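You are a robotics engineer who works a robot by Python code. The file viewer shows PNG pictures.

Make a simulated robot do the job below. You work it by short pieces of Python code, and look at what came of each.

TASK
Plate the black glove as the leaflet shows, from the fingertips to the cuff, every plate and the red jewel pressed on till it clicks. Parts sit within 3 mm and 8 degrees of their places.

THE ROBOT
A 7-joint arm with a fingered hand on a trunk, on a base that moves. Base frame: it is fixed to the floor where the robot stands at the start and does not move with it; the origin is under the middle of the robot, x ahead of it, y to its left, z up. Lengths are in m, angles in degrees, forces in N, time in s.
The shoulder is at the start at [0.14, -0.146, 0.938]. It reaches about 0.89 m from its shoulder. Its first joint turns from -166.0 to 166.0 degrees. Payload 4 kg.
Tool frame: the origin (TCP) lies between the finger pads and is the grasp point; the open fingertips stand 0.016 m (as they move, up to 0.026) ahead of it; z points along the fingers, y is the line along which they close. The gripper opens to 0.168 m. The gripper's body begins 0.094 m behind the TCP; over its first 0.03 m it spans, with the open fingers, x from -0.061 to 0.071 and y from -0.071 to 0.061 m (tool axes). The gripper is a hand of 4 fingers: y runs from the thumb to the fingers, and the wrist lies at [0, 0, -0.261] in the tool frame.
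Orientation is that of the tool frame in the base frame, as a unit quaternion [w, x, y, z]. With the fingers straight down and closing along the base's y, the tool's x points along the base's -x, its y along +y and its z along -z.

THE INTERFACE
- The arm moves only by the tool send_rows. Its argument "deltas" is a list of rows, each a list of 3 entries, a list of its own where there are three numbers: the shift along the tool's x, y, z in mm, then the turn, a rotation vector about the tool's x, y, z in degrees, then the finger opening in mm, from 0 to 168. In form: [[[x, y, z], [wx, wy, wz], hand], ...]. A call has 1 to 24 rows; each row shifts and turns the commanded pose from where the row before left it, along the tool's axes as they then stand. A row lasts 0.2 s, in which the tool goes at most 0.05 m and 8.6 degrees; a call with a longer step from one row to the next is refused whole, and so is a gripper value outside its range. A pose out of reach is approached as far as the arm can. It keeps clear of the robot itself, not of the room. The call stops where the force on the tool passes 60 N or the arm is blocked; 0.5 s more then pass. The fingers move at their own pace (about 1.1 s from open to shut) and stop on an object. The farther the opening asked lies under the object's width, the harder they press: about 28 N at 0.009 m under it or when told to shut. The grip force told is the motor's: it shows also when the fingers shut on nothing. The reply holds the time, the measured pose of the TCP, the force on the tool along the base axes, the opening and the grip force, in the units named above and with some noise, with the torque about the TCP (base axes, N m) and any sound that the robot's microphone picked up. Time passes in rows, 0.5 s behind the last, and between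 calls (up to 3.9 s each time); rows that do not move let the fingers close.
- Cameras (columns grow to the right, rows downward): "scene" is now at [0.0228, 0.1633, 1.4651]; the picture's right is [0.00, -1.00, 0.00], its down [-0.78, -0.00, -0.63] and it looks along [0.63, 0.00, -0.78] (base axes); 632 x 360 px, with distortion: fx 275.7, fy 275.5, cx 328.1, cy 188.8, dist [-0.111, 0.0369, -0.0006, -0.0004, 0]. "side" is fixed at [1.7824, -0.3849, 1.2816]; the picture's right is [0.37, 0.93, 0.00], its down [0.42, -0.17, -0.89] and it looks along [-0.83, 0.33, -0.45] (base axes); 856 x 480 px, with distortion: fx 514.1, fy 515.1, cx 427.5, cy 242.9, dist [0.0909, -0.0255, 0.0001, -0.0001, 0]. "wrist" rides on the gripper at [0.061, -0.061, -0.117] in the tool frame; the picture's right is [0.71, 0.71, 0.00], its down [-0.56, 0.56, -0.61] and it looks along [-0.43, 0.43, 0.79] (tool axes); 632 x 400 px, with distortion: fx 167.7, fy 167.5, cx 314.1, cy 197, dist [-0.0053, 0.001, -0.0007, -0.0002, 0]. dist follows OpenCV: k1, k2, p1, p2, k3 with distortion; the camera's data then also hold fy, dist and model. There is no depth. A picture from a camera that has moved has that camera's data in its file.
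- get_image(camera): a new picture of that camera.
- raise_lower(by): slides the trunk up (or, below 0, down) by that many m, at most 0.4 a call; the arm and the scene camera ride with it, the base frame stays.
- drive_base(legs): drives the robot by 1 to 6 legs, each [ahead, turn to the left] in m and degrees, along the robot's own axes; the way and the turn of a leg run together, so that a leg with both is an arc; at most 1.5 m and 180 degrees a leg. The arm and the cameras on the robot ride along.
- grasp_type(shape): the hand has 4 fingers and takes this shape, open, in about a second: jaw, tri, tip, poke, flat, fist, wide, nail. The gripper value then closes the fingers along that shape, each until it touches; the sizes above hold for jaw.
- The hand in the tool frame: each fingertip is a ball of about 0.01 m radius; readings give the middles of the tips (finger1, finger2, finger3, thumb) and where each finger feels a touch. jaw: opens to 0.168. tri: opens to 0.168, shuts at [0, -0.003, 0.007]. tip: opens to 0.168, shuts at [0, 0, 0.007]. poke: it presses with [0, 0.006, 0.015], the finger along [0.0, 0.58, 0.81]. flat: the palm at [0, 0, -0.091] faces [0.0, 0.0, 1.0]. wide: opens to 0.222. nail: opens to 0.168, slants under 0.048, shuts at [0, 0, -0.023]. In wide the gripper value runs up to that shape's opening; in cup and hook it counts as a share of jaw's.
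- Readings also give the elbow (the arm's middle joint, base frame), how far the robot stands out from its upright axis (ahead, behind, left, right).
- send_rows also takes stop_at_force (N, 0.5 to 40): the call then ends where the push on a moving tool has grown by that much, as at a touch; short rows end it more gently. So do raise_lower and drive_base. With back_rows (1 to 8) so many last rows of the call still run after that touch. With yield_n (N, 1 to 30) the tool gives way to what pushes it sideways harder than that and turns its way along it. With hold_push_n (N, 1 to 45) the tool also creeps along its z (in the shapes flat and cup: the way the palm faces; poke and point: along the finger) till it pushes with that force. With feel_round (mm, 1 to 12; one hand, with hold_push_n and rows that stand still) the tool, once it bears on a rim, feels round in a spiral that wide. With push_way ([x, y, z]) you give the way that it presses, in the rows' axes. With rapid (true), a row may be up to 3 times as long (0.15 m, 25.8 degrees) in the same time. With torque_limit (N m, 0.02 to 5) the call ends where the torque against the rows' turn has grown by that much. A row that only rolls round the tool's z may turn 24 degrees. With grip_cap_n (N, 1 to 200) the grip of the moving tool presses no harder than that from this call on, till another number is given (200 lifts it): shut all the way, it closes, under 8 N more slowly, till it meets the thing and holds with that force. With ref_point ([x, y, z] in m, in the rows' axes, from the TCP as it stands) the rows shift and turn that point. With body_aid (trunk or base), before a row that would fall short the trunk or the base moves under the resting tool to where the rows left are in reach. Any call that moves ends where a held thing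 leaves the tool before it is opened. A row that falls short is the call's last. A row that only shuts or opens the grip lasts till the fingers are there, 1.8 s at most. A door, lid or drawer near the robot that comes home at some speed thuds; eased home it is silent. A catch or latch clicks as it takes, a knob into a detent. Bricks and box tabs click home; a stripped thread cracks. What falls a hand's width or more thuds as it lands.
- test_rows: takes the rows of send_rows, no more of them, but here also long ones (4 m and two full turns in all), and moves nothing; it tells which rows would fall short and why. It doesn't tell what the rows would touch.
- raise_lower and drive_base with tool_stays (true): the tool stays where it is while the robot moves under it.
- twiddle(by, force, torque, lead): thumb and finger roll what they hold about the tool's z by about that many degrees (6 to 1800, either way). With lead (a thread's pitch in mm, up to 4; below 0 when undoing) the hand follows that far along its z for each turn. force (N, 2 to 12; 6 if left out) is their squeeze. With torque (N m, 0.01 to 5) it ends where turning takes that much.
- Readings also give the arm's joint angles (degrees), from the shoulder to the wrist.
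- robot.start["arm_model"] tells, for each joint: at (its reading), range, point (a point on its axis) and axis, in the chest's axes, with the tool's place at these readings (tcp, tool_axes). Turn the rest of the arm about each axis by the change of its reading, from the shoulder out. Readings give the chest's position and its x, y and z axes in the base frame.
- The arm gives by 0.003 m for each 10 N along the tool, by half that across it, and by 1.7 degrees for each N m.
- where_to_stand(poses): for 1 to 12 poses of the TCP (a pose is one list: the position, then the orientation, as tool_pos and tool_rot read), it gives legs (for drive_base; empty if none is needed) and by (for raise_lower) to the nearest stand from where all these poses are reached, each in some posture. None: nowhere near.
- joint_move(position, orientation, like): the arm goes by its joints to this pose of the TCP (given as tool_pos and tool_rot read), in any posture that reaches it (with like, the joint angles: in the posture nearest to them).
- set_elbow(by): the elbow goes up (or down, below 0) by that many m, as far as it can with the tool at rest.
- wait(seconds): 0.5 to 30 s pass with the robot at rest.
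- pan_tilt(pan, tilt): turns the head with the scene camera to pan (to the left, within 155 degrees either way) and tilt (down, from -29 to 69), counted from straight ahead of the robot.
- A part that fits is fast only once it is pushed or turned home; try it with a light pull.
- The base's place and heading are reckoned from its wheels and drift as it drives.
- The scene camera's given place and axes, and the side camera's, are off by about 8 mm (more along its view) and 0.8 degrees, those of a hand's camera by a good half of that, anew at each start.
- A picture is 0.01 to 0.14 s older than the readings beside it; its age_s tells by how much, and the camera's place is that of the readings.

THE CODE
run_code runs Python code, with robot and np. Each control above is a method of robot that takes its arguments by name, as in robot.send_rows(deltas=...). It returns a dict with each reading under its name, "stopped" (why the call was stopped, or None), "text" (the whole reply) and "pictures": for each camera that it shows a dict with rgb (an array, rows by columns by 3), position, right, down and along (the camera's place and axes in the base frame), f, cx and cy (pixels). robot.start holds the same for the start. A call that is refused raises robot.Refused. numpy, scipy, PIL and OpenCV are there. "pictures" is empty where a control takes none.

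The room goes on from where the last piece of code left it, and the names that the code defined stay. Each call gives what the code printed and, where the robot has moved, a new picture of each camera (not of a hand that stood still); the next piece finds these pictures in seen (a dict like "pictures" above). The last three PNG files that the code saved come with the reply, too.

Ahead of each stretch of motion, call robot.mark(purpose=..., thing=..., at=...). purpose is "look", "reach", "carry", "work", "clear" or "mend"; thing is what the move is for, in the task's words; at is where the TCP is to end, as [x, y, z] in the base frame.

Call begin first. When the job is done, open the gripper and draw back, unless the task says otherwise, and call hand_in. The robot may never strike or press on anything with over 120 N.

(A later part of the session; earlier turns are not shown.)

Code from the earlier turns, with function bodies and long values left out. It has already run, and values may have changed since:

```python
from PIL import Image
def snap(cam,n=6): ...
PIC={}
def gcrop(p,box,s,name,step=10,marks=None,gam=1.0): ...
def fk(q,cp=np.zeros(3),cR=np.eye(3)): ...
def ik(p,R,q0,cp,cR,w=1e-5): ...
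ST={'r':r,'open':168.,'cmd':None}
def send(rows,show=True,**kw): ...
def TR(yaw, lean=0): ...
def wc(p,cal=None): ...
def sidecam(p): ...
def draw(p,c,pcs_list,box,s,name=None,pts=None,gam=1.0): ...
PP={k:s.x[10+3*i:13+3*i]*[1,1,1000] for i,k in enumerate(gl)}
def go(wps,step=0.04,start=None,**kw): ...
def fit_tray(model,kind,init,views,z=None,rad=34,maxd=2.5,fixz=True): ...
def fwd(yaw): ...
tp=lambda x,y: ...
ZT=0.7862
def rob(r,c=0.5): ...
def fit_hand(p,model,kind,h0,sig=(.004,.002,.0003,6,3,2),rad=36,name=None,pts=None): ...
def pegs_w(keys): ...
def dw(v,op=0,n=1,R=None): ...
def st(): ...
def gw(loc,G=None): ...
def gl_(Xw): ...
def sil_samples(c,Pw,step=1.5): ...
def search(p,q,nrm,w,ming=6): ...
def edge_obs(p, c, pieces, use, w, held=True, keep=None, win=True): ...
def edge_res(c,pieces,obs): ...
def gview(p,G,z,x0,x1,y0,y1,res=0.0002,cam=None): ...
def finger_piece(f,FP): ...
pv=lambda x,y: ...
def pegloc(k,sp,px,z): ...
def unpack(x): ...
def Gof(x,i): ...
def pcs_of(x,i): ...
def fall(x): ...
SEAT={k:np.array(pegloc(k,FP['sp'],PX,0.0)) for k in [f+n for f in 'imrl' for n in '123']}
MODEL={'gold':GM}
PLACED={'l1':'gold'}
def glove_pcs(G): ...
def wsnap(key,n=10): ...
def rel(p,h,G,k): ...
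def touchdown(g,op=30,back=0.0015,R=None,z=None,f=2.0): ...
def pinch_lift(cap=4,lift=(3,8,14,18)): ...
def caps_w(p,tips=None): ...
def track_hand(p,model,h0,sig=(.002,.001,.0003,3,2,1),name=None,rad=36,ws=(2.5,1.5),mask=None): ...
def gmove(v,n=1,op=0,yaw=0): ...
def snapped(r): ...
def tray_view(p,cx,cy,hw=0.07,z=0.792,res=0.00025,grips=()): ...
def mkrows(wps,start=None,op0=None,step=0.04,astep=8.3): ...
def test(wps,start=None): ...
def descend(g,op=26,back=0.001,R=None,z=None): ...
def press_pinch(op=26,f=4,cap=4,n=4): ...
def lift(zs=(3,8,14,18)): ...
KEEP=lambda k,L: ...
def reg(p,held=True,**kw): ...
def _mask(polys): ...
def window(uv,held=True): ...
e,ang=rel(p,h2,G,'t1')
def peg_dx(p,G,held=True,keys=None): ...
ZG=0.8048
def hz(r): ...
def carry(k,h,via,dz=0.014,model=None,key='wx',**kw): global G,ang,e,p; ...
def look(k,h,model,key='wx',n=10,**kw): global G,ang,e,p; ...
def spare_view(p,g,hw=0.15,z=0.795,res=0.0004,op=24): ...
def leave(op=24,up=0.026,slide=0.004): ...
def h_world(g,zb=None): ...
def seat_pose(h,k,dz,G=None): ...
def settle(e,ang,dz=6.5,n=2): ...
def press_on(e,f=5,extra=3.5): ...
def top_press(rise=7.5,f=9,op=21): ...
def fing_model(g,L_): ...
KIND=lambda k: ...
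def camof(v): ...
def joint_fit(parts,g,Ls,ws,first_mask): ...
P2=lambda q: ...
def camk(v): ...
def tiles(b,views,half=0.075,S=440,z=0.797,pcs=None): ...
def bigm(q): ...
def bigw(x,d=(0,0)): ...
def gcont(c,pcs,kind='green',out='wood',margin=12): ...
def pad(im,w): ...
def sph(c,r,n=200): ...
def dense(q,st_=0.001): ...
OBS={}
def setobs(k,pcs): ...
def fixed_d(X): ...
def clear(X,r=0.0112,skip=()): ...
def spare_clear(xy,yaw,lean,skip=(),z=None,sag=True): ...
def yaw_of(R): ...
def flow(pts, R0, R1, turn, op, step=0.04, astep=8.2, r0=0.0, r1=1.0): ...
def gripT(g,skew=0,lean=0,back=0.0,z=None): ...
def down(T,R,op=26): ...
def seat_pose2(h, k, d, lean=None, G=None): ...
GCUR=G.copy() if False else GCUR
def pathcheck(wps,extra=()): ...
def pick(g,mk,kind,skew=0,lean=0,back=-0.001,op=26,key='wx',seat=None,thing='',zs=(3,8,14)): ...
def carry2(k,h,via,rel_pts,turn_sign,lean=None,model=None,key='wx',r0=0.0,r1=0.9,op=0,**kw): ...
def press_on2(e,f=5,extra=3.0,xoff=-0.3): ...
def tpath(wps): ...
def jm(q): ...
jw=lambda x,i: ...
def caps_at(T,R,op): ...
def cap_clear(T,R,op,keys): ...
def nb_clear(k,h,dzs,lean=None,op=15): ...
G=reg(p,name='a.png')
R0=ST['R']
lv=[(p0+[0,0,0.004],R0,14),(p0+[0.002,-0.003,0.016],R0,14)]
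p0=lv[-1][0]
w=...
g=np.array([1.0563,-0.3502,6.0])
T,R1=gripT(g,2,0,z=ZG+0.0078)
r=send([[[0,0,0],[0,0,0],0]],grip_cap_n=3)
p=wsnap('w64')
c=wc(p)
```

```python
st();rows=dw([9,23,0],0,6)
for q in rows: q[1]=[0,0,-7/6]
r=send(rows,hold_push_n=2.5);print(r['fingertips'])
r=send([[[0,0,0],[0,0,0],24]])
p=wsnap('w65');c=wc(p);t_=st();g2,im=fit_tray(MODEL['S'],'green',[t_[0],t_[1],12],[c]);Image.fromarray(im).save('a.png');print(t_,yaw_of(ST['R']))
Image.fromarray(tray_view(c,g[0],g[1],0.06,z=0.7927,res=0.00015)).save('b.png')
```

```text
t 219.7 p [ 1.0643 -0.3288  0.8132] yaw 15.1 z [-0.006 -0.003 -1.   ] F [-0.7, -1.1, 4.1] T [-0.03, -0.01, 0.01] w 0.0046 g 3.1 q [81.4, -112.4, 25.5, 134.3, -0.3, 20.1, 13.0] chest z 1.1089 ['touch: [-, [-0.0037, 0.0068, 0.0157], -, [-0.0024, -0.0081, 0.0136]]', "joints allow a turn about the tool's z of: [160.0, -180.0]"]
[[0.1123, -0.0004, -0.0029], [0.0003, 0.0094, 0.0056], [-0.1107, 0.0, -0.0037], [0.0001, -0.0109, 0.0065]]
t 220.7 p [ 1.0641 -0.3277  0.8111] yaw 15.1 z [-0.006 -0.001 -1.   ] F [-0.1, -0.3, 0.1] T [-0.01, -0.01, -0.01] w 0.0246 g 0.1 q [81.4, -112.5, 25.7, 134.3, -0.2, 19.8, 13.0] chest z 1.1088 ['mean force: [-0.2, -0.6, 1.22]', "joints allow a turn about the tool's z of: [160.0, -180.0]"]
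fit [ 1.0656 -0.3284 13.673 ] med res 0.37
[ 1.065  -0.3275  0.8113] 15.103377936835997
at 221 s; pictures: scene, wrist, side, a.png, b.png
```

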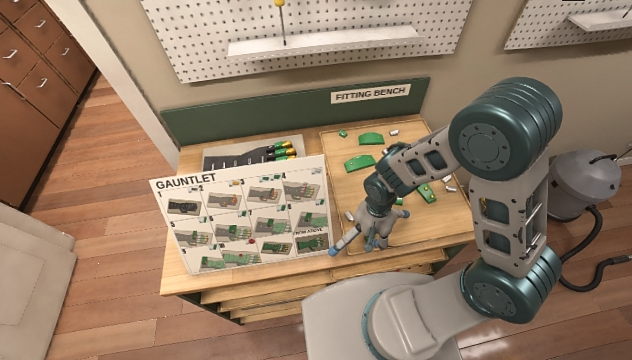

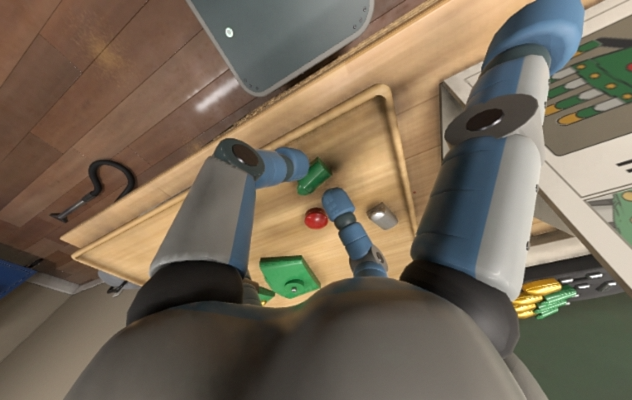

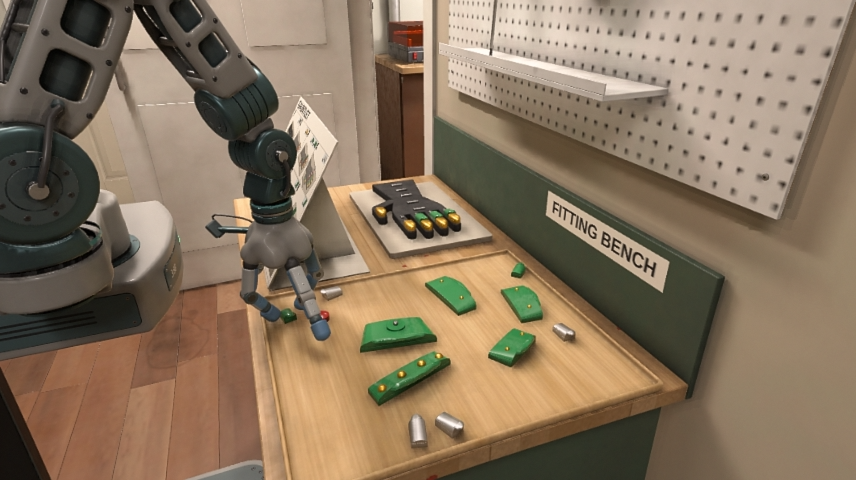

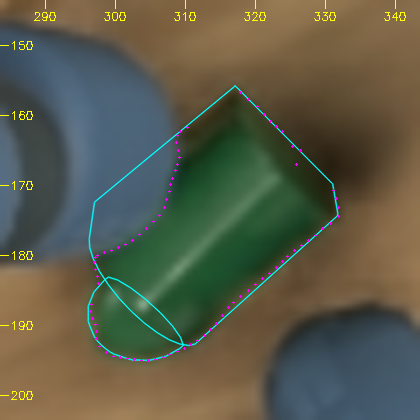

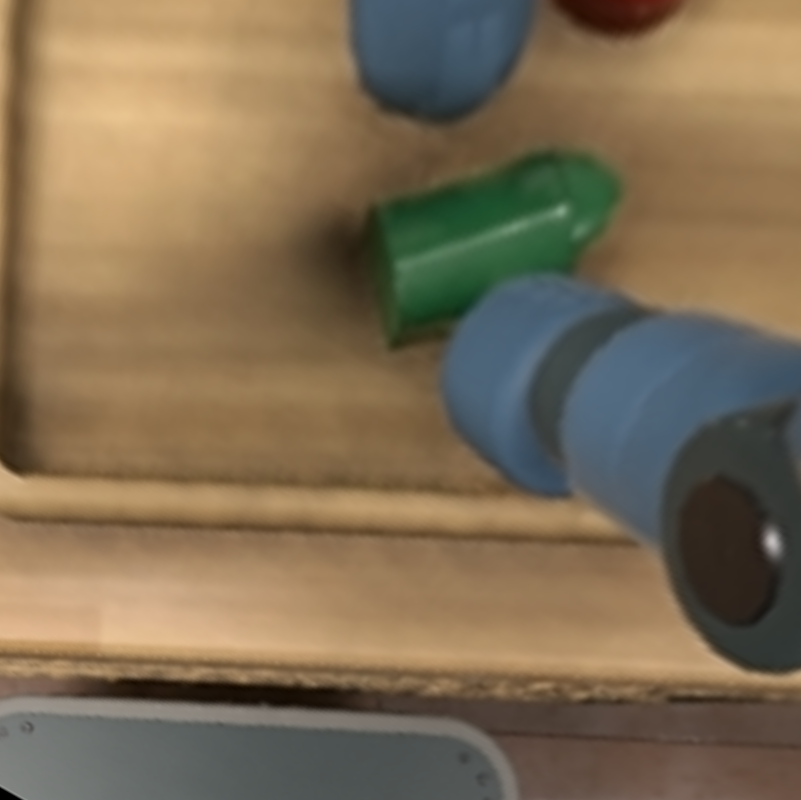

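```python
g=g2;T,R1=gripT(g,1.3,0,back=-0.001)
robot.mark(purpose='reach',thing='short green finger plate',at=T.tolist())
go([(T+[0,0,0.002],R1,24,0.003)]);r=press_pinch(24);h0=h_world(g);h0[1]=0.0005;print(h0)
robot.mark(purpose='carry',thing='short green finger plate',at=(gw(SEAT['i2'],GCUR)+[0,0,0.018]).tolist())
st();r=send(dw([0,0,3])+dw([1,0,8])+dw([6,0,14]));print(r['fingertips']);p=wsnap('w66');h0[2]=hz(r)
h,im=fit_hand(p,MODEL['S'],'green',h0,name='a.png');h,im=track_hand(p,MODEL['S'],h,name='b.png')
```

```text
t 221.4 p [ 1.0662 -0.3273  0.8077] yaw 15.1 z [-0.004 -0.001 -1.   ] F [0.6, 0.0, -0.3] T [0.03, 0.01, 0.01] w 0.0248 g 0.1 q [81.4, -112.3, 26.5, 134.3, -0.2, 19.1, 12.8] chest z 1.1088 ["joints allow a turn about the tool's z of: [160.0, -180.0]"]
  cam-pose [ 1.0671 -0.3273  0.8078] err mm [0.5 0.9 1. ] deg [0.06 0.27 0.19] rows 2
t 223.7 p [ 1.0659 -0.3282  0.8044] yaw 15.1 z [-0.004 -0.001 -1.   ] F [-0.1, -1.1, 3.2] T [-0.07, -0.05, 0.04] w 0.0134 g 4.0 q [81.3, -112.2, 27.3, 134.3, -0.2, 18.3, 12.8] chest z 1.1088 ['mean force: [0.28, -0.82, 2.6]', 'touch: [-, [-0.001, 0.0114, 0.01], -, [-0.0011, -0.0126, 0.0115]]', "joints allow a turn about the tool's z of: [160.0, -180.0]"]
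  tips [[0.1107, -0.0003, -0.0028], [-0.0007, 0.0175, 0.0067], [-0.1109, -0.0007, -0.002], [0.0, -0.0159, 0.0073]]
[ 0.0009  0.0005  0.0183 -1.3618 -0.2808 -0.0872]
t 225.0 p [ 1.0731 -0.3268  0.8281] yaw 15.2 z [ 0.  0. -1.] F [0.7, 0.0, 0.3] T [-0.02, 0.06, 0.01] w 0.0137 g 4.3 q [81.5, -111.1, 22.0, 135.2, 0.0, 22.8, 11.5] chest z 1.1088 ['touch: [-, [-0.0003, 0.0108, 0.0086], -, [-0.0012, -0.0096, 0.0089]]', "joints allow a turn about the tool's z of: [170.0, -180.0]"]
[[0.1078, 0.0005, -0.0009], [-0.0007, 0.0175, 0.0067], [-0.1073, 0.0008, 0.0002], [0.0, -0.0159, 0.0073]]
in hand mm [ 0.2  1.3 18.8] deg [-2.4 -0.6 -0.4] res 0.21 45
in hand mm [ 0.4  1.4 18.7] deg [-2.  -0.2 -0.4] res 0.14 40
at 225 s; pictures: scene, wrist, side, a.png, b.png
```

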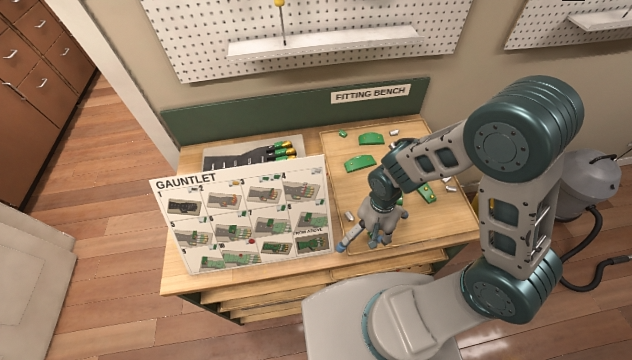

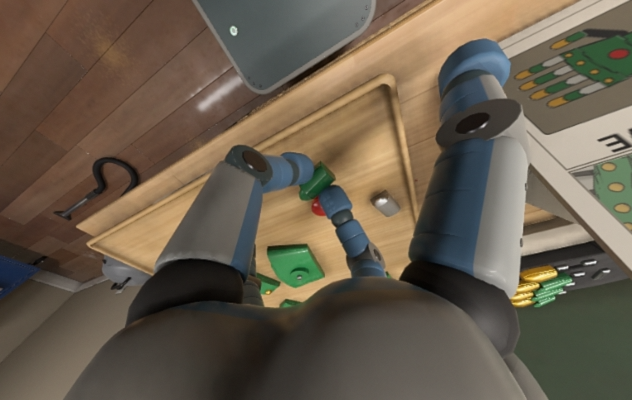

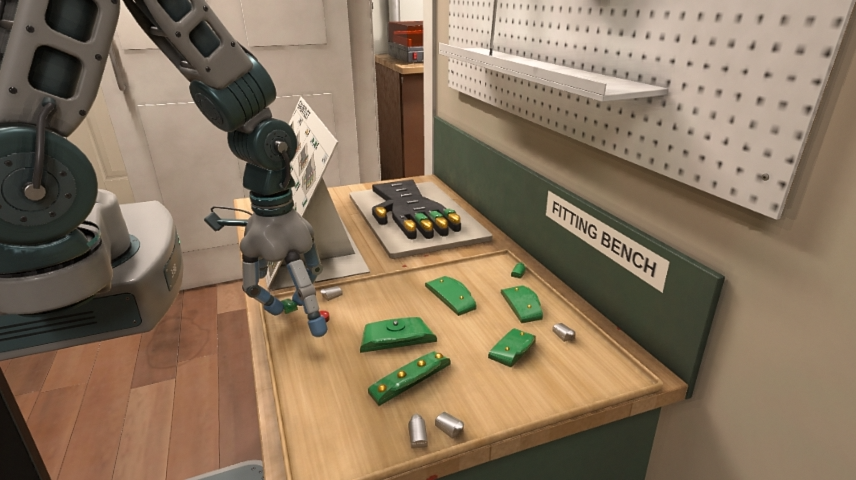

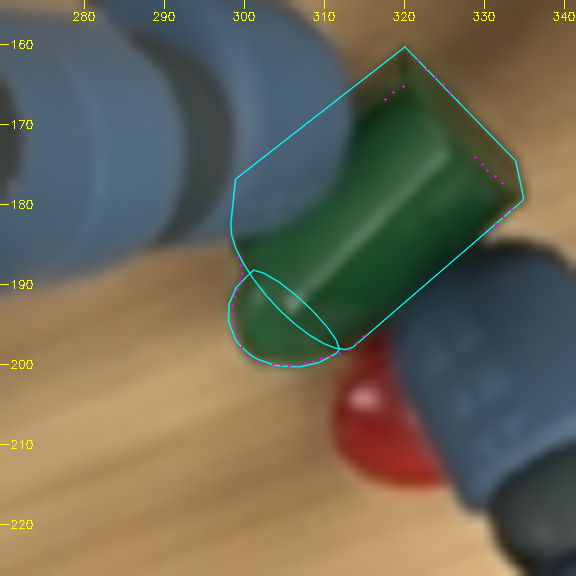

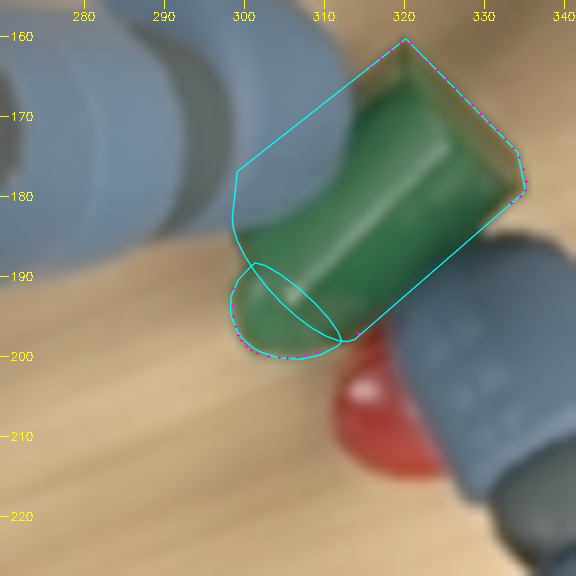

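```python
OBS.pop('m_near')
h=carry2('i2',h,[[1.105,-0.31,0.85],[1.12,-0.21,0.866],[1.07,-0.09,0.868],[0.93,-0.04,0.868]],[[6,0,26],[-2,0,19],[-2,0,14]],0,lean=0,model=MODEL['S'],key='w67',r0=0.0,r1=0.6)
```

```text
path 18 {'leaflet': (7.3, 6, 1), 'wall': (149.7, 17, 9), 'shelf': (81.2, 14, 13), 'tray': (36.6, 0, 3)}
t 229.0 p [ 0.844  -0.0321  0.8468] yaw -0.9 z [ 0.004 -0.006 -1.   ] F [0.2, -0.5, -1.1] T [-0.01, 0.04, -0.01] w 0.0139 g 4.0 q [28.7, -65.3, 55.6, 65.8, 0.0, 58.9, 34.4] chest z 1.1088 ['touch: [-, [0.0001, 0.0111, 0.009], -, [0.0, -0.0095, 0.0094]]', "joints allow a turn about the tool's z of: [140.0, -200.0]"]
  cam-pose [ 0.8434 -0.0332  0.8469] err mm [-0.5 -1.  -1.8] deg [-0.33 -0.15 -0.12] rows 18
reg d [-0.46 -0.58 -0.16  0.03] sd [0.15 0.09 0.21 0.07] n 203 res 0.09
 peg dx [-0.8 -0.5 -0.6 -0.6 -0.6]
in hand mm [ 0.7  1.5 18.7] deg [-1.1 -0.3 -0.5] res 0.29 40
plate from seat i2 [-1.68 -0.44 12.41] yaw,pitch,roll [ 0.7 -0.5 -0.8]
at 229 s; pictures: scene, wrist, side, a.png, b.png
```

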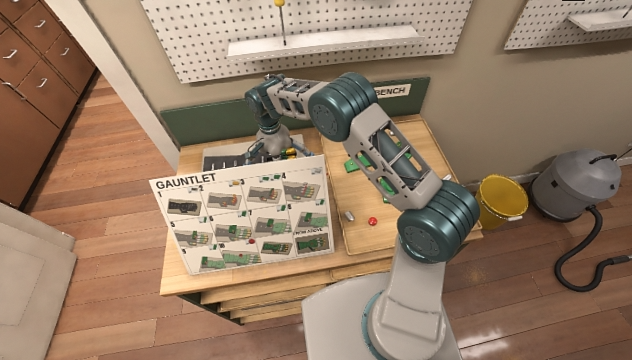

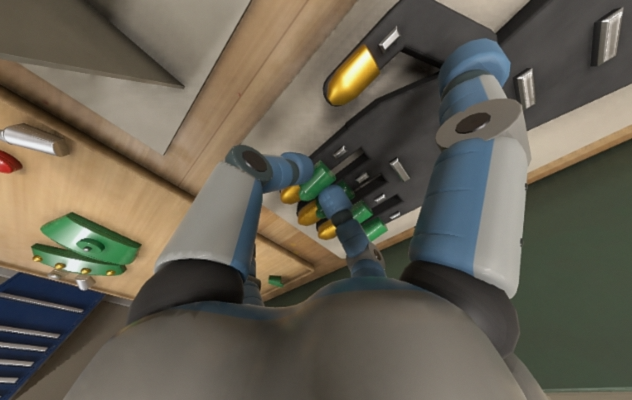

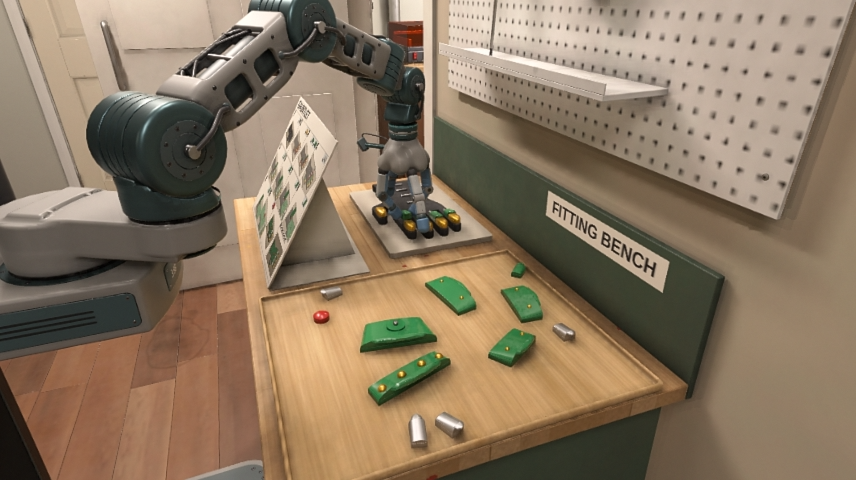

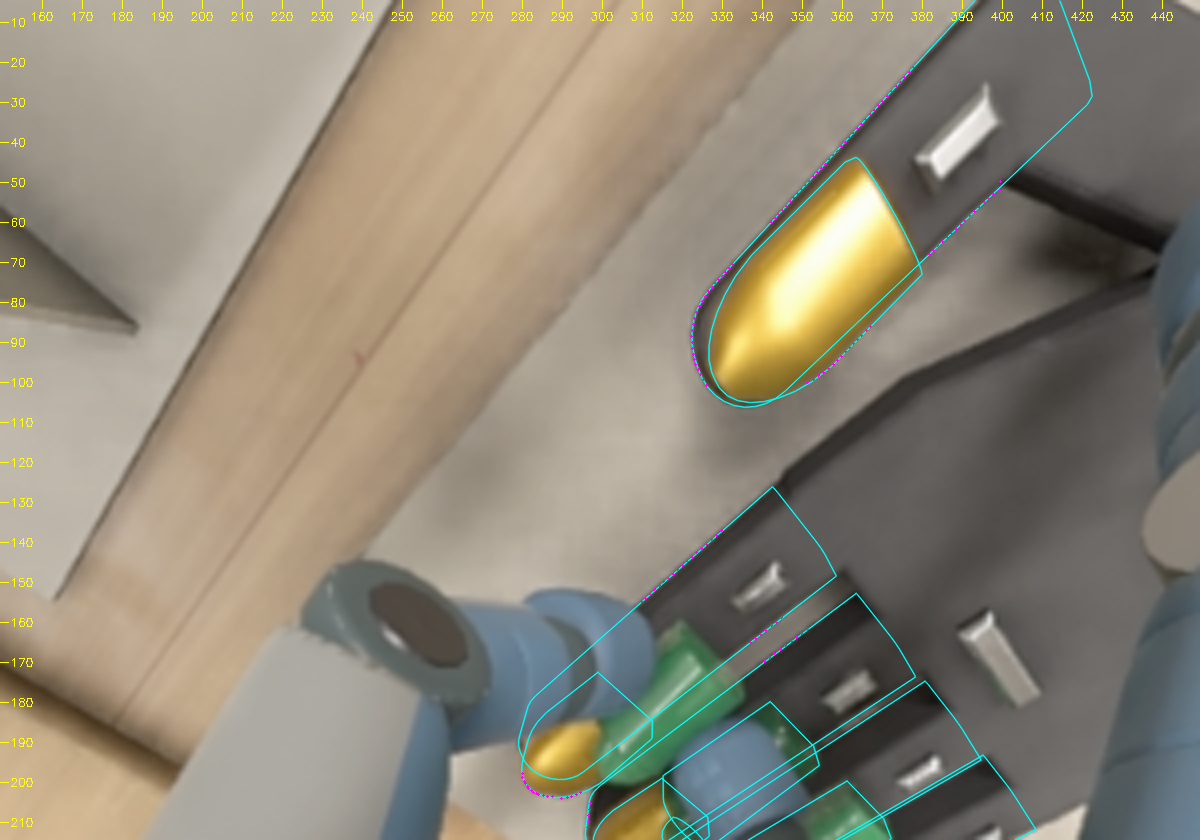

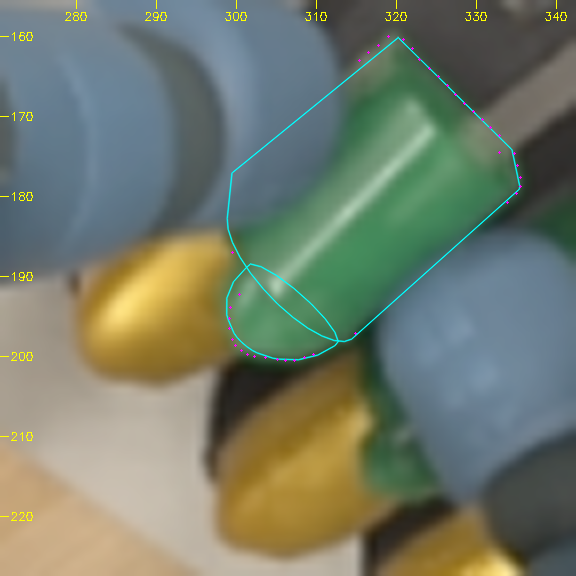

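```python
robot.mark(purpose='work',thing='short green finger plate (index finger)',at=(gw(SEAT['i2'],G)+[0,0,0.018]).tolist())
r=press_on2(e+[0,-0.0002,0],f=8,extra=3.5)
h=look('i2',h,MODEL['S'],'w68')
```

```text
t 231.9 p [ 0.8444 -0.0311  0.8339] yaw -0.8 z [ 0.  0. -1.] F [0.7, -1.1, 7.0] T [0.16, -0.05, 0.08] w 0.0154 g 4.3 q [28.7, -65.2, 57.0, 66.2, 0.2, 56.9, 34.1] chest z 1.1089 ['touch: [-, [-0.0011, 0.0184, 0.0082], -, [-0.0006, -0.01, 0.0089]]', "joints allow a turn about the tool's z of: [140.0, -200.0]", 'heard: snap']
SNAP [[0.1083, 0.0001, 0.0002], [0.0002, 0.0157, 0.0058], [-0.1073, 0.0008, 0.0002], [0.0, -0.0159, 0.0073]]
reg d [-1.15 -0.35 -0.37 -0.01] sd [0.13 0.07 0.17 0.06] n 237 res 0.09
 peg dx [-0.7 -0.1 -0.7 -0.6]
in hand mm [-0.5  1.1 18.7] deg [-0.8 -0.2 -0.4] res 0.22 33
plate from seat i2 [ 0.6  -0.04 -0.23] yaw,pitch,roll [ 1.1 -0.3 -0.4]
at 232 s; pictures: scene, wrist, side, a.png, b.png
```

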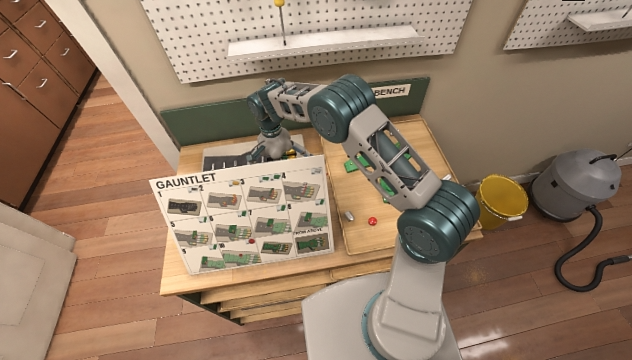

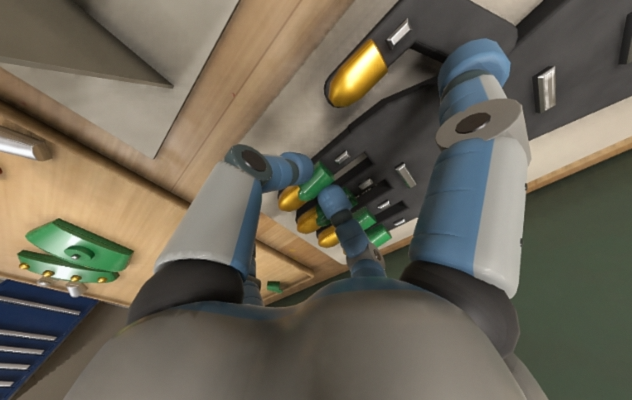

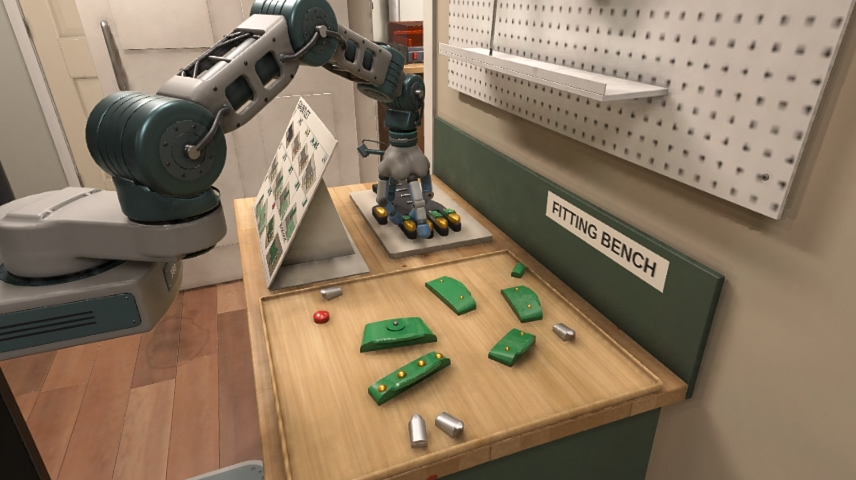

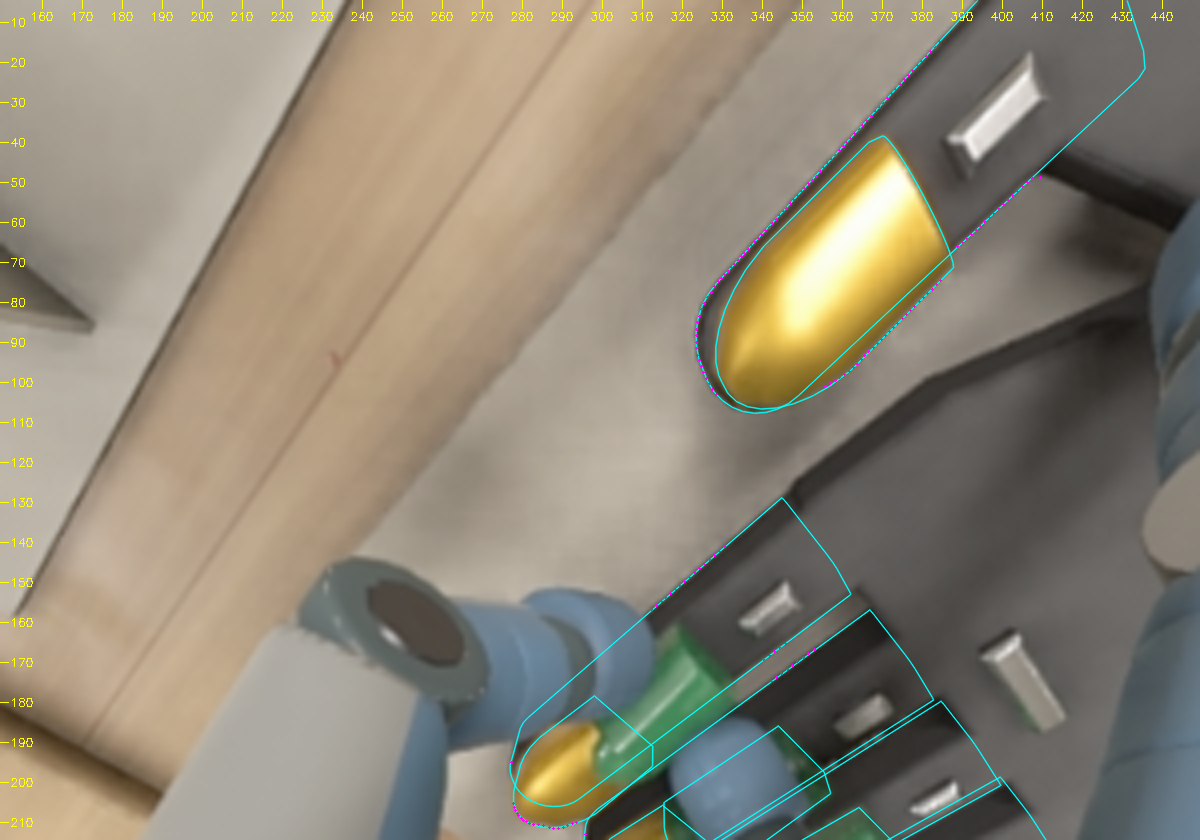

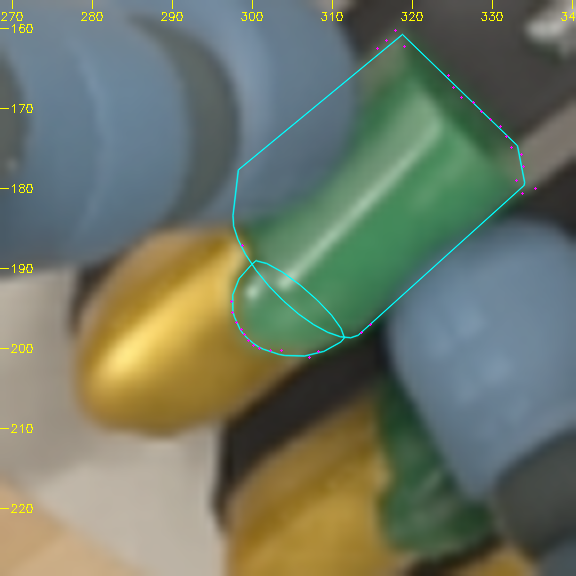

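```python
PLACED['i2']='S'
g=PP['m_far'];res_=[]
for dx in np.arange(-0.06,0.031,0.01):
  for dy in np.arange(-0.12,0.011,0.01):
    for yw in range(70,181,5):
        q=np.array([g[0]+dx,g[1]+dy,yw]);cost=np.hypot(dx,dy)*1000+abs(yw-g[2])*0.5
        if cost>100: continue
        sc__=min(a[0] for a in spare_clear(q,yw,0,('m_far',)))
        if sc__<3: continue
        if min(clear(np.r_[q[:2],ZT+0.014]+s_*0.024*fwd(yw+90),0.0125,('m_far',))[0] for s_ in(-1,1))<1.4: continue
        res_.append((round(cost,1),q.round(3).tolist(),sc__))
res_.sort();print(*res_[:14],sep='\n')
for yw in (150,153,156,160): 
    for ln in (2,4): print(yw,ln,spare_clear(g,yw,ln,('m_far',),z=ZG+0.008))
cs=[camk(v) for v in ('s47',)];fit_tray(MODEL['S'],'green',g,cs,rad=20)
```

```text
(np.float64(25.3), [1.097, 0.08, 140.0], np.float64(3.8))
(np.float64(27.7), [1.087, 0.08, 140.0], np.float64(4.3))
(np.float64(27.7), [1.107, 0.08, 140.0], np.float64(3.3))
(np.float64(30.2), [1.087, 0.08, 145.0], 3.0)
(np.float64(32.8), [1.097, 0.07, 135.0], np.float64(3.2))
(np.float64(33.6), [1.077, 0.08, 140.0], np.float64(4.8))
(np.float64(34.4), [1.087, 0.07, 135.0], np.float64(4.8))
(np.float64(34.4), [1.107, 0.07, 135.0], np.float64(3.4))
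(np.float64(35.3), [1.097, 0.09, 180.0], 7.1)
(np.float64(36.1), [1.077, 0.08, 145.0], 4.8)
(np.float64(36.9), [1.087, 0.07, 140.0], np.float64(7.2))
(np.float64(37.8), [1.097, 0.07, 145.0], np.float64(4.1))
(np.float64(38.9), [1.077, 0.07, 135.0], np.float64(6.4))
(np.float64(38.9), [1.117, 0.07, 135.0], np.float64(3.7))
150 2 [(np.float64(1.9), 'wall'), (2.9, 'c2')]
150 4 [(np.float64(1.7), 'wall'), (6.5, 'c2')]
153 2 [(np.float64(7.7), 'wall'), (1.7, 'c2')]
153 4 [(np.float64(7.6), 'wall'), (5.3, 'c2')]
156 2 [(np.float64(13.7), 'wall'), (0.5, 'c2')]
156 4 [(np.float64(12.7), 'rim'), (4.0, 'c2')]
160 2 [(np.float64(16.5), 'rim'), (-1.5, 'c2')]
160 4 [(np.float64(14.5), 'rim'), (2.1, 'c2')]
fit [  1.0981   0.1008 128.9886] med res 0.07
at 232 s; pictures: none, as the robot has not moved
```

```python
print({k:ST['r'][k] for k in ST['r'] if k.startswith('chest')})
PIC['s68']=snap('side',10)
a=gcrop(PIC['s47'],(340,0,520,190),5,None,gam=0.7);b=gcrop(PIC['s68'],(320,0,500,190),5,None,gam=0.7);Image.fromarray(np.hstack([a,b])).save('a.png')
```

```text
{'chest position': [1.0288, -0.6488, 1.1089], 'chest axes': [[0.0531, 0.9986, 0.0005], [-0.9986, 0.0531, 0.0002], [0.0002, -0.0005, 1.0]]}
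at 232 s; pictures: a.png
```

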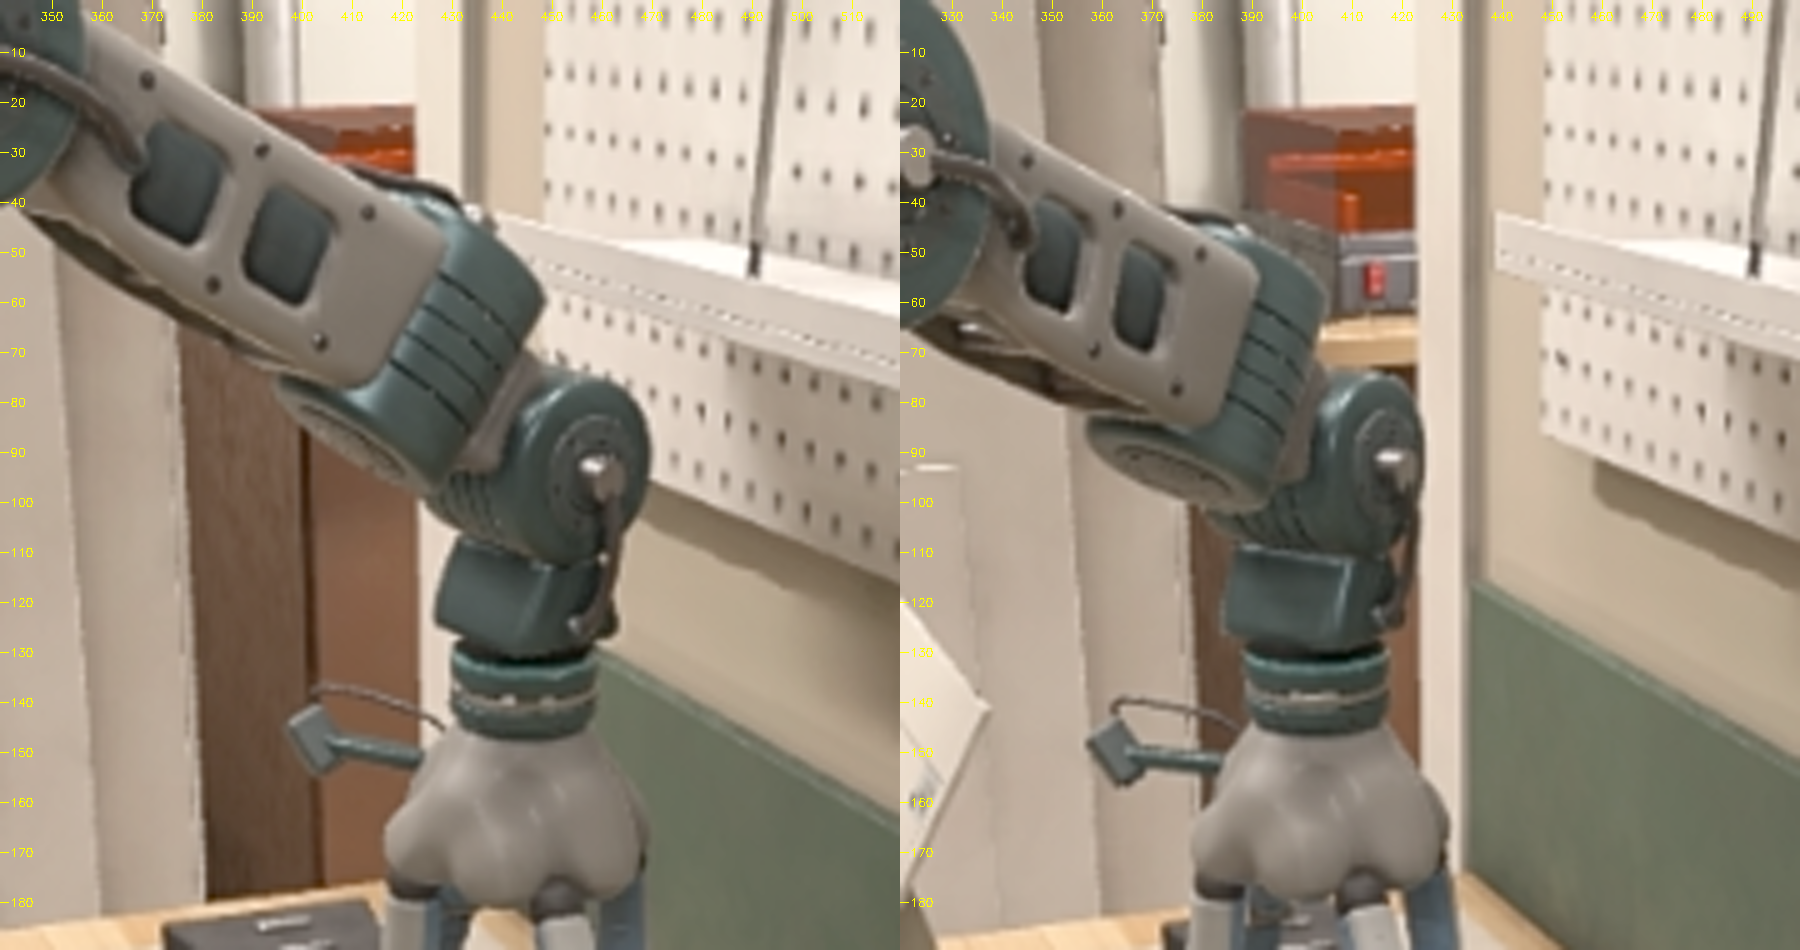

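```python
CP=np.array(ST['r']['chest position']);CR=np.array(ST['r']['chest axes']).T
def cylp(c,ax,r,a,b,n=32):
    u=np.cross(ax,[0.3,0.5,0.81]);u/=np.linalg.norm(u);v=np.cross(ax,u);A=np.linspace(0,2*np.pi,n,endpoint=False)
    return np.vstack([c+ax*t+r*(np.cos(A)[:,None]*u+np.sin(A)[:,None]*v) for t in np.linspace(a,b,5)])
def wrist_pcs(q,cp=None,cR=None):
    t,R,P_,A_=fk(np.array(q),CP if cp is None else cp,CR if cR is None else cR)
    return [cylp(P_[4],A_[4],0.039,-0.042,0.042),cylp(P_[5],A_[5],0.034,-0.04,0.04)]
ims=[]
for key,q,box in (('s47',[-15.5,1.7,50.3,77.8,-4.6,51.2,19.5],(340,0,520,190)),('s68',ST['r']['joint angles'],(320,0,500,190))):
    c=sidecam(PIC[key]);sh=[np.array([[0.77,0.084,1.1506],[1.31,0.055,1.1506],[1.31,0.0551,1.1507]])]
    ims.append(draw(c,c,[wrist_pcs(q)+sh],box,5,gam=0.7))
Image.fromarray(np.hstack(ims)).save('a.png')
def shelf_clear(T,R,q0):
    q,e_=ik(np.array(T),R,np.array(q0,float),CP,CR);o=[]
    for X in wrist_pcs(q):
        Q=np.c_[0.084-(X[:,0]-0.77)*0.0537-X[:,1],1.1506-X[:,2]];o.append(round(float((np.linalg.norm(np.maximum(Q,0),axis=1)+np.minimum(Q.max(1),0)).min())*1000,1))
    return o,q.round(0),round(e_,4)
for q0 in ([0,-5,55,65,0,55,-150],[25,-30,55,65,0,55,-150]):
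  for z in (0.813,0.825,0.835):
    print(z,shelf_clear([1.098,0.1005,z],TR(153,4),q0), shelf_clear([1.12,0.07,z+0.01],TR(153,4),q0)[0])
print(shelf_clear([0.8496,0.0725,0.8498],TR(-8.8,-2),[-18.8,-1.0,62.1,52.9,4.1,65.5,21.8]))
```

```text
0.813 ([10.9, 40.8], array([   3.,   -3.,   71.,   44.,    9.,   66., -164.]), np.float64(0.0)) [7.7, 30.8]
0.825 ([1.2, 28.8], array([   3.,   -4.,   69.,   45.,   10.,   67., -164.]), np.float64(0.0)) [-1.0, 18.8]
0.835 ([-5.0, 18.8], array([   3.,   -4.,   68.,   45.,   10.,   68., -164.]), np.float64(0.0)) [-3.3, 8.8]
0.813 ([12.5, 40.9], array([  13.,  -17.,   73.,   40.,   10.,   69., -161.]), np.float64(0.0)) [9.9, 30.9]
0.825 ([2.8, 28.9], array([  13.,  -17.,   71.,   41.,   10.,   70., -162.]), np.float64(0.0)) [1.2, 18.9]
0.835 ([-3.4, 18.9], array([  13.,  -17.,   70.,   41.,   11.,   70., -162.]), np.float64(0.0)) [0.2, 8.9]
([19.5, 5.0], array([-19.,  -1.,  63.,  52.,   4.,  66.,  22.]), np.float64(0.0))
at 232 s; pictures: a.png
```

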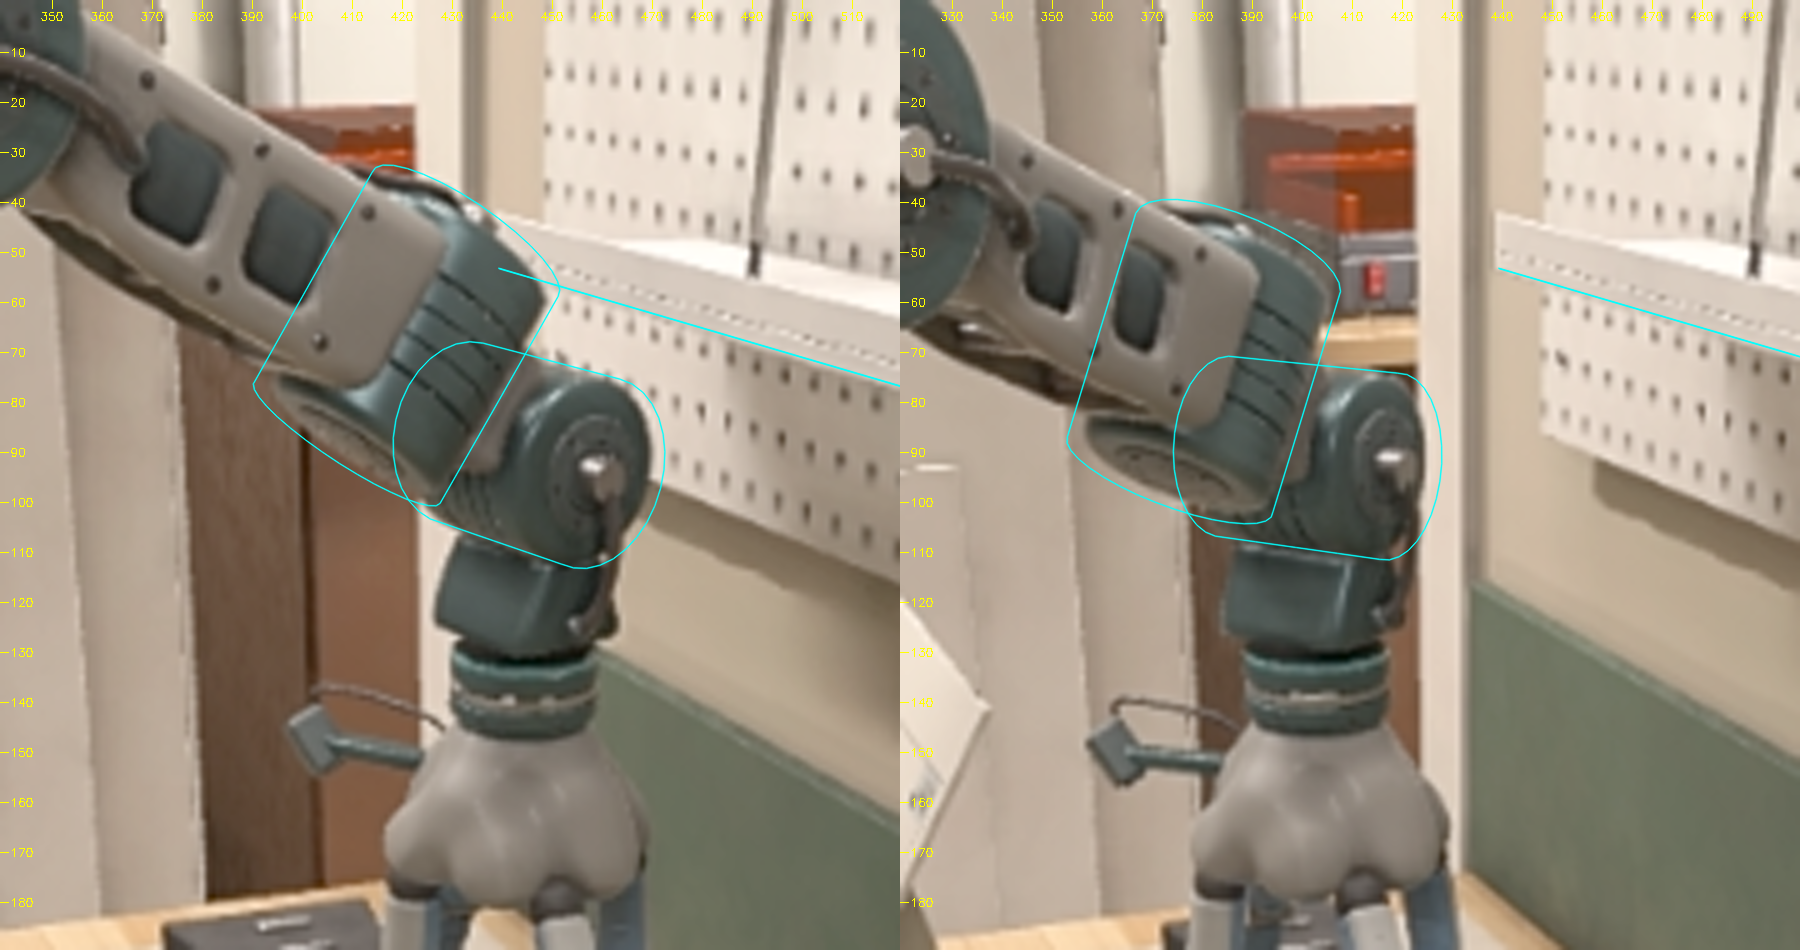

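```python
def shelf_path(w,q0=None):
    q=np.array(ST['r']['joint angles'] if q0 is None else q0,float);o=[]
    for x_ in w:
        c_,q,e_=shelf_clear(x_[0],x_[1],q);o.append(min(c_))
    print('shelf (conservative by 4 mm)',o,q,e_);return min(o)
g=np.array([1.0978,0.1005,129.2]);PP['m_far']=g;T,R1=gripT(g,153.5-g[2],4,z=ZG+0.0078)
lv=leave(24,0.024);p0,R0=lv[-1][:2]
w=flow([p0,[0.93,-0.015,0.868],[1.05,-0.01,0.862],[1.115,0.02,0.843],[1.120,0.068,0.8235],T+[0,0,0.007]],R0,R1,153.5-yaw_of(R0),24,r0=0.05,r1=0.82)
pathcheck(w);shelf_path(w);tpath([x_[:3] for x_ in (lv[-1:]+w[3::4]+w[-1:]+[(T,R1,18),(T+[-0.015,-0.032,0],R1,18)])])
for x_ in w[-8:]: print(x_[0].round(4),round(yaw_of(x_[1])),cap_clear(x_[0],x_[1],24,['m_far','c2']))
```

```text
path 25 {'leaflet': (20.2, 10, 1), 'wall': (2.6, 24, 11), 'shelf': (24.3, 18, 13), 'tray': (7.4, 24, 0)}
shelf (conservative by 4 mm) [63.0, 59.4, 55.4, 51.1, 47.0, 43.3, 40.3, 37.8, 35.8, 34.1, 32.8, 31.8, 30.8, 29.5, 27.3, 24.4, 22.2, 21.2, 21.7, 24.4, 16.7, 13.8, 12.5, 12.0, 11.7] [  20.  -26.   77.   32.   12.   73. -162.] 0.0
10 every row is in reach
[1.1151 0.0202 0.8429] 133 {'m_far': [80.2, 59.6], 'c2': [59.6, 30.7]}
[1.1174 0.0325 0.8366] 141 {'m_far': [68.5, 45.9], 'c2': [48.0, 24.5]}
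[1.1191 0.0477 0.8299] 149 {'m_far': [54.1, 30.9], 'c2': [35.8, 20.1]}
[1.1199 0.0622 0.8248] 154 {'m_far': [40.2, 20.2], 'c2': [29.0, 19.3]}
[1.119  0.074  0.8225] 154 {'m_far': [28.9, 16.2], 'c2': [30.0, 24.0]}
[1.1134 0.0842 0.8209] 154 {'m_far': [19.0, 13.8], 'c2': [36.0, 33.4]}
[1.1055 0.0931 0.8199] 154 {'m_far': [12.9, 11.2], 'c2': [44.8, 44.2]}
[1.0974 0.1007 0.8196] 154 {'m_far': [11.4, 8.5], 'c2': [53.9, 54.6]}
at 232 s; pictures: scene, wrist, side
```

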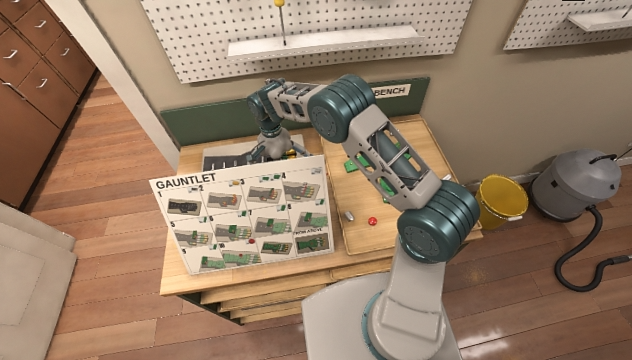

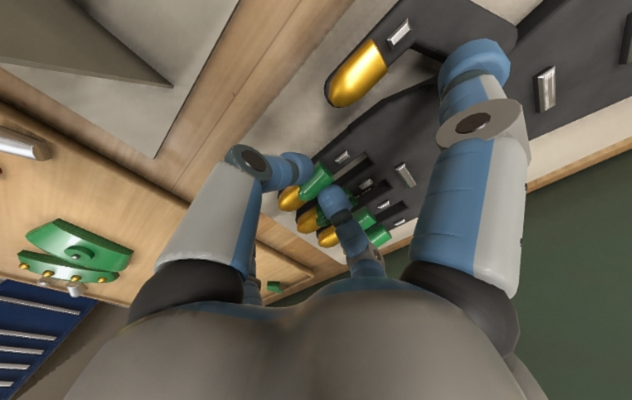

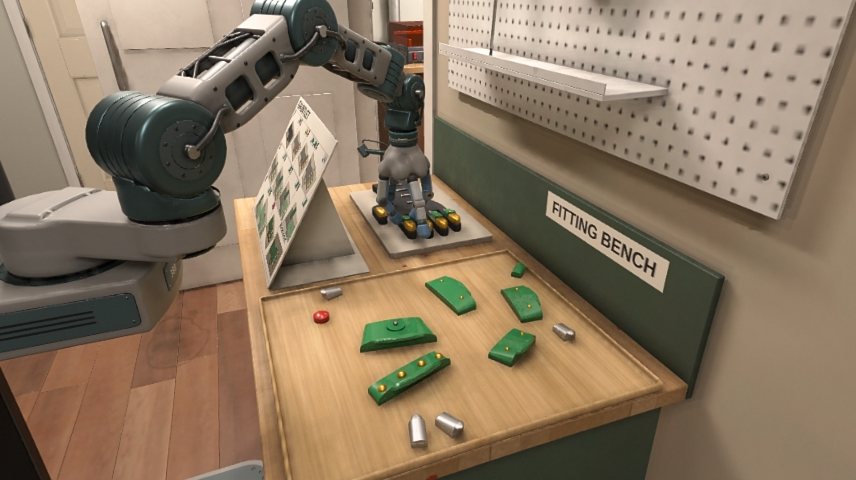

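```python
robot.mark(purpose='clear',thing='short green finger plate (index finger)',at=p0.tolist());go(lv)
robot.mark(purpose='reach',thing='short green finger plate at the back',at=T.tolist());go(w[:22])
p=wsnap('w69');c=wc(p);g2,im=fit_tray(MODEL['S'],'green',g,[c]);Image.fromarray(im).save('a.png')
print(shelf_clear(st(),ST['R'],ST['r']['joint angles']))
```

```text
t 233.2 p [ 0.8459 -0.0311  0.8555] yaw -0.8 z [ 0.002 -0.004 -1.   ] F [0.5, -0.3, 0.2] T [0.01, 0.02, 0.0] w 0.0231 g 0.1 q [28.5, -64.7, 54.4, 66.4, -0.1, 59.5, 34.0] chest z 1.1088 ["joints allow a turn about the tool's z of: [140.0, -200.0]"]
  cam-pose [ 0.8462 -0.0307  0.8542] err mm [ 2.4  1.7 -3.8] deg [-0.28 -0.05  0.11] rows 4
t 238.1 p [1.118  0.0706 0.8238] yaw 153.4 z [ 0.059 -0.038 -0.998] F [0.2, 0.1, -0.1] T [0.02, 0.03, 0.01] w 0.023 g 0.1 q [32.6, -39.7, 70.4, 42.5, 9.3, 69.2, -158.1] chest z 1.1088 ["joints allow a turn about the tool's z of: [360.0, -10.0]"]
  cam-pose [1.1181 0.0718 0.824 ] err mm [-1.  -2.2  1.6] deg [-0.33  0.16 -0.07] rows 22
fit [  1.0969   0.0999 128.5833] med res 0.17
([12.6, 30.0], array([  33.,  -40.,   71.,   43.,    9.,   69., -158.]), np.float64(0.0))
at 238 s; pictures: scene, wrist, side, a.png
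```

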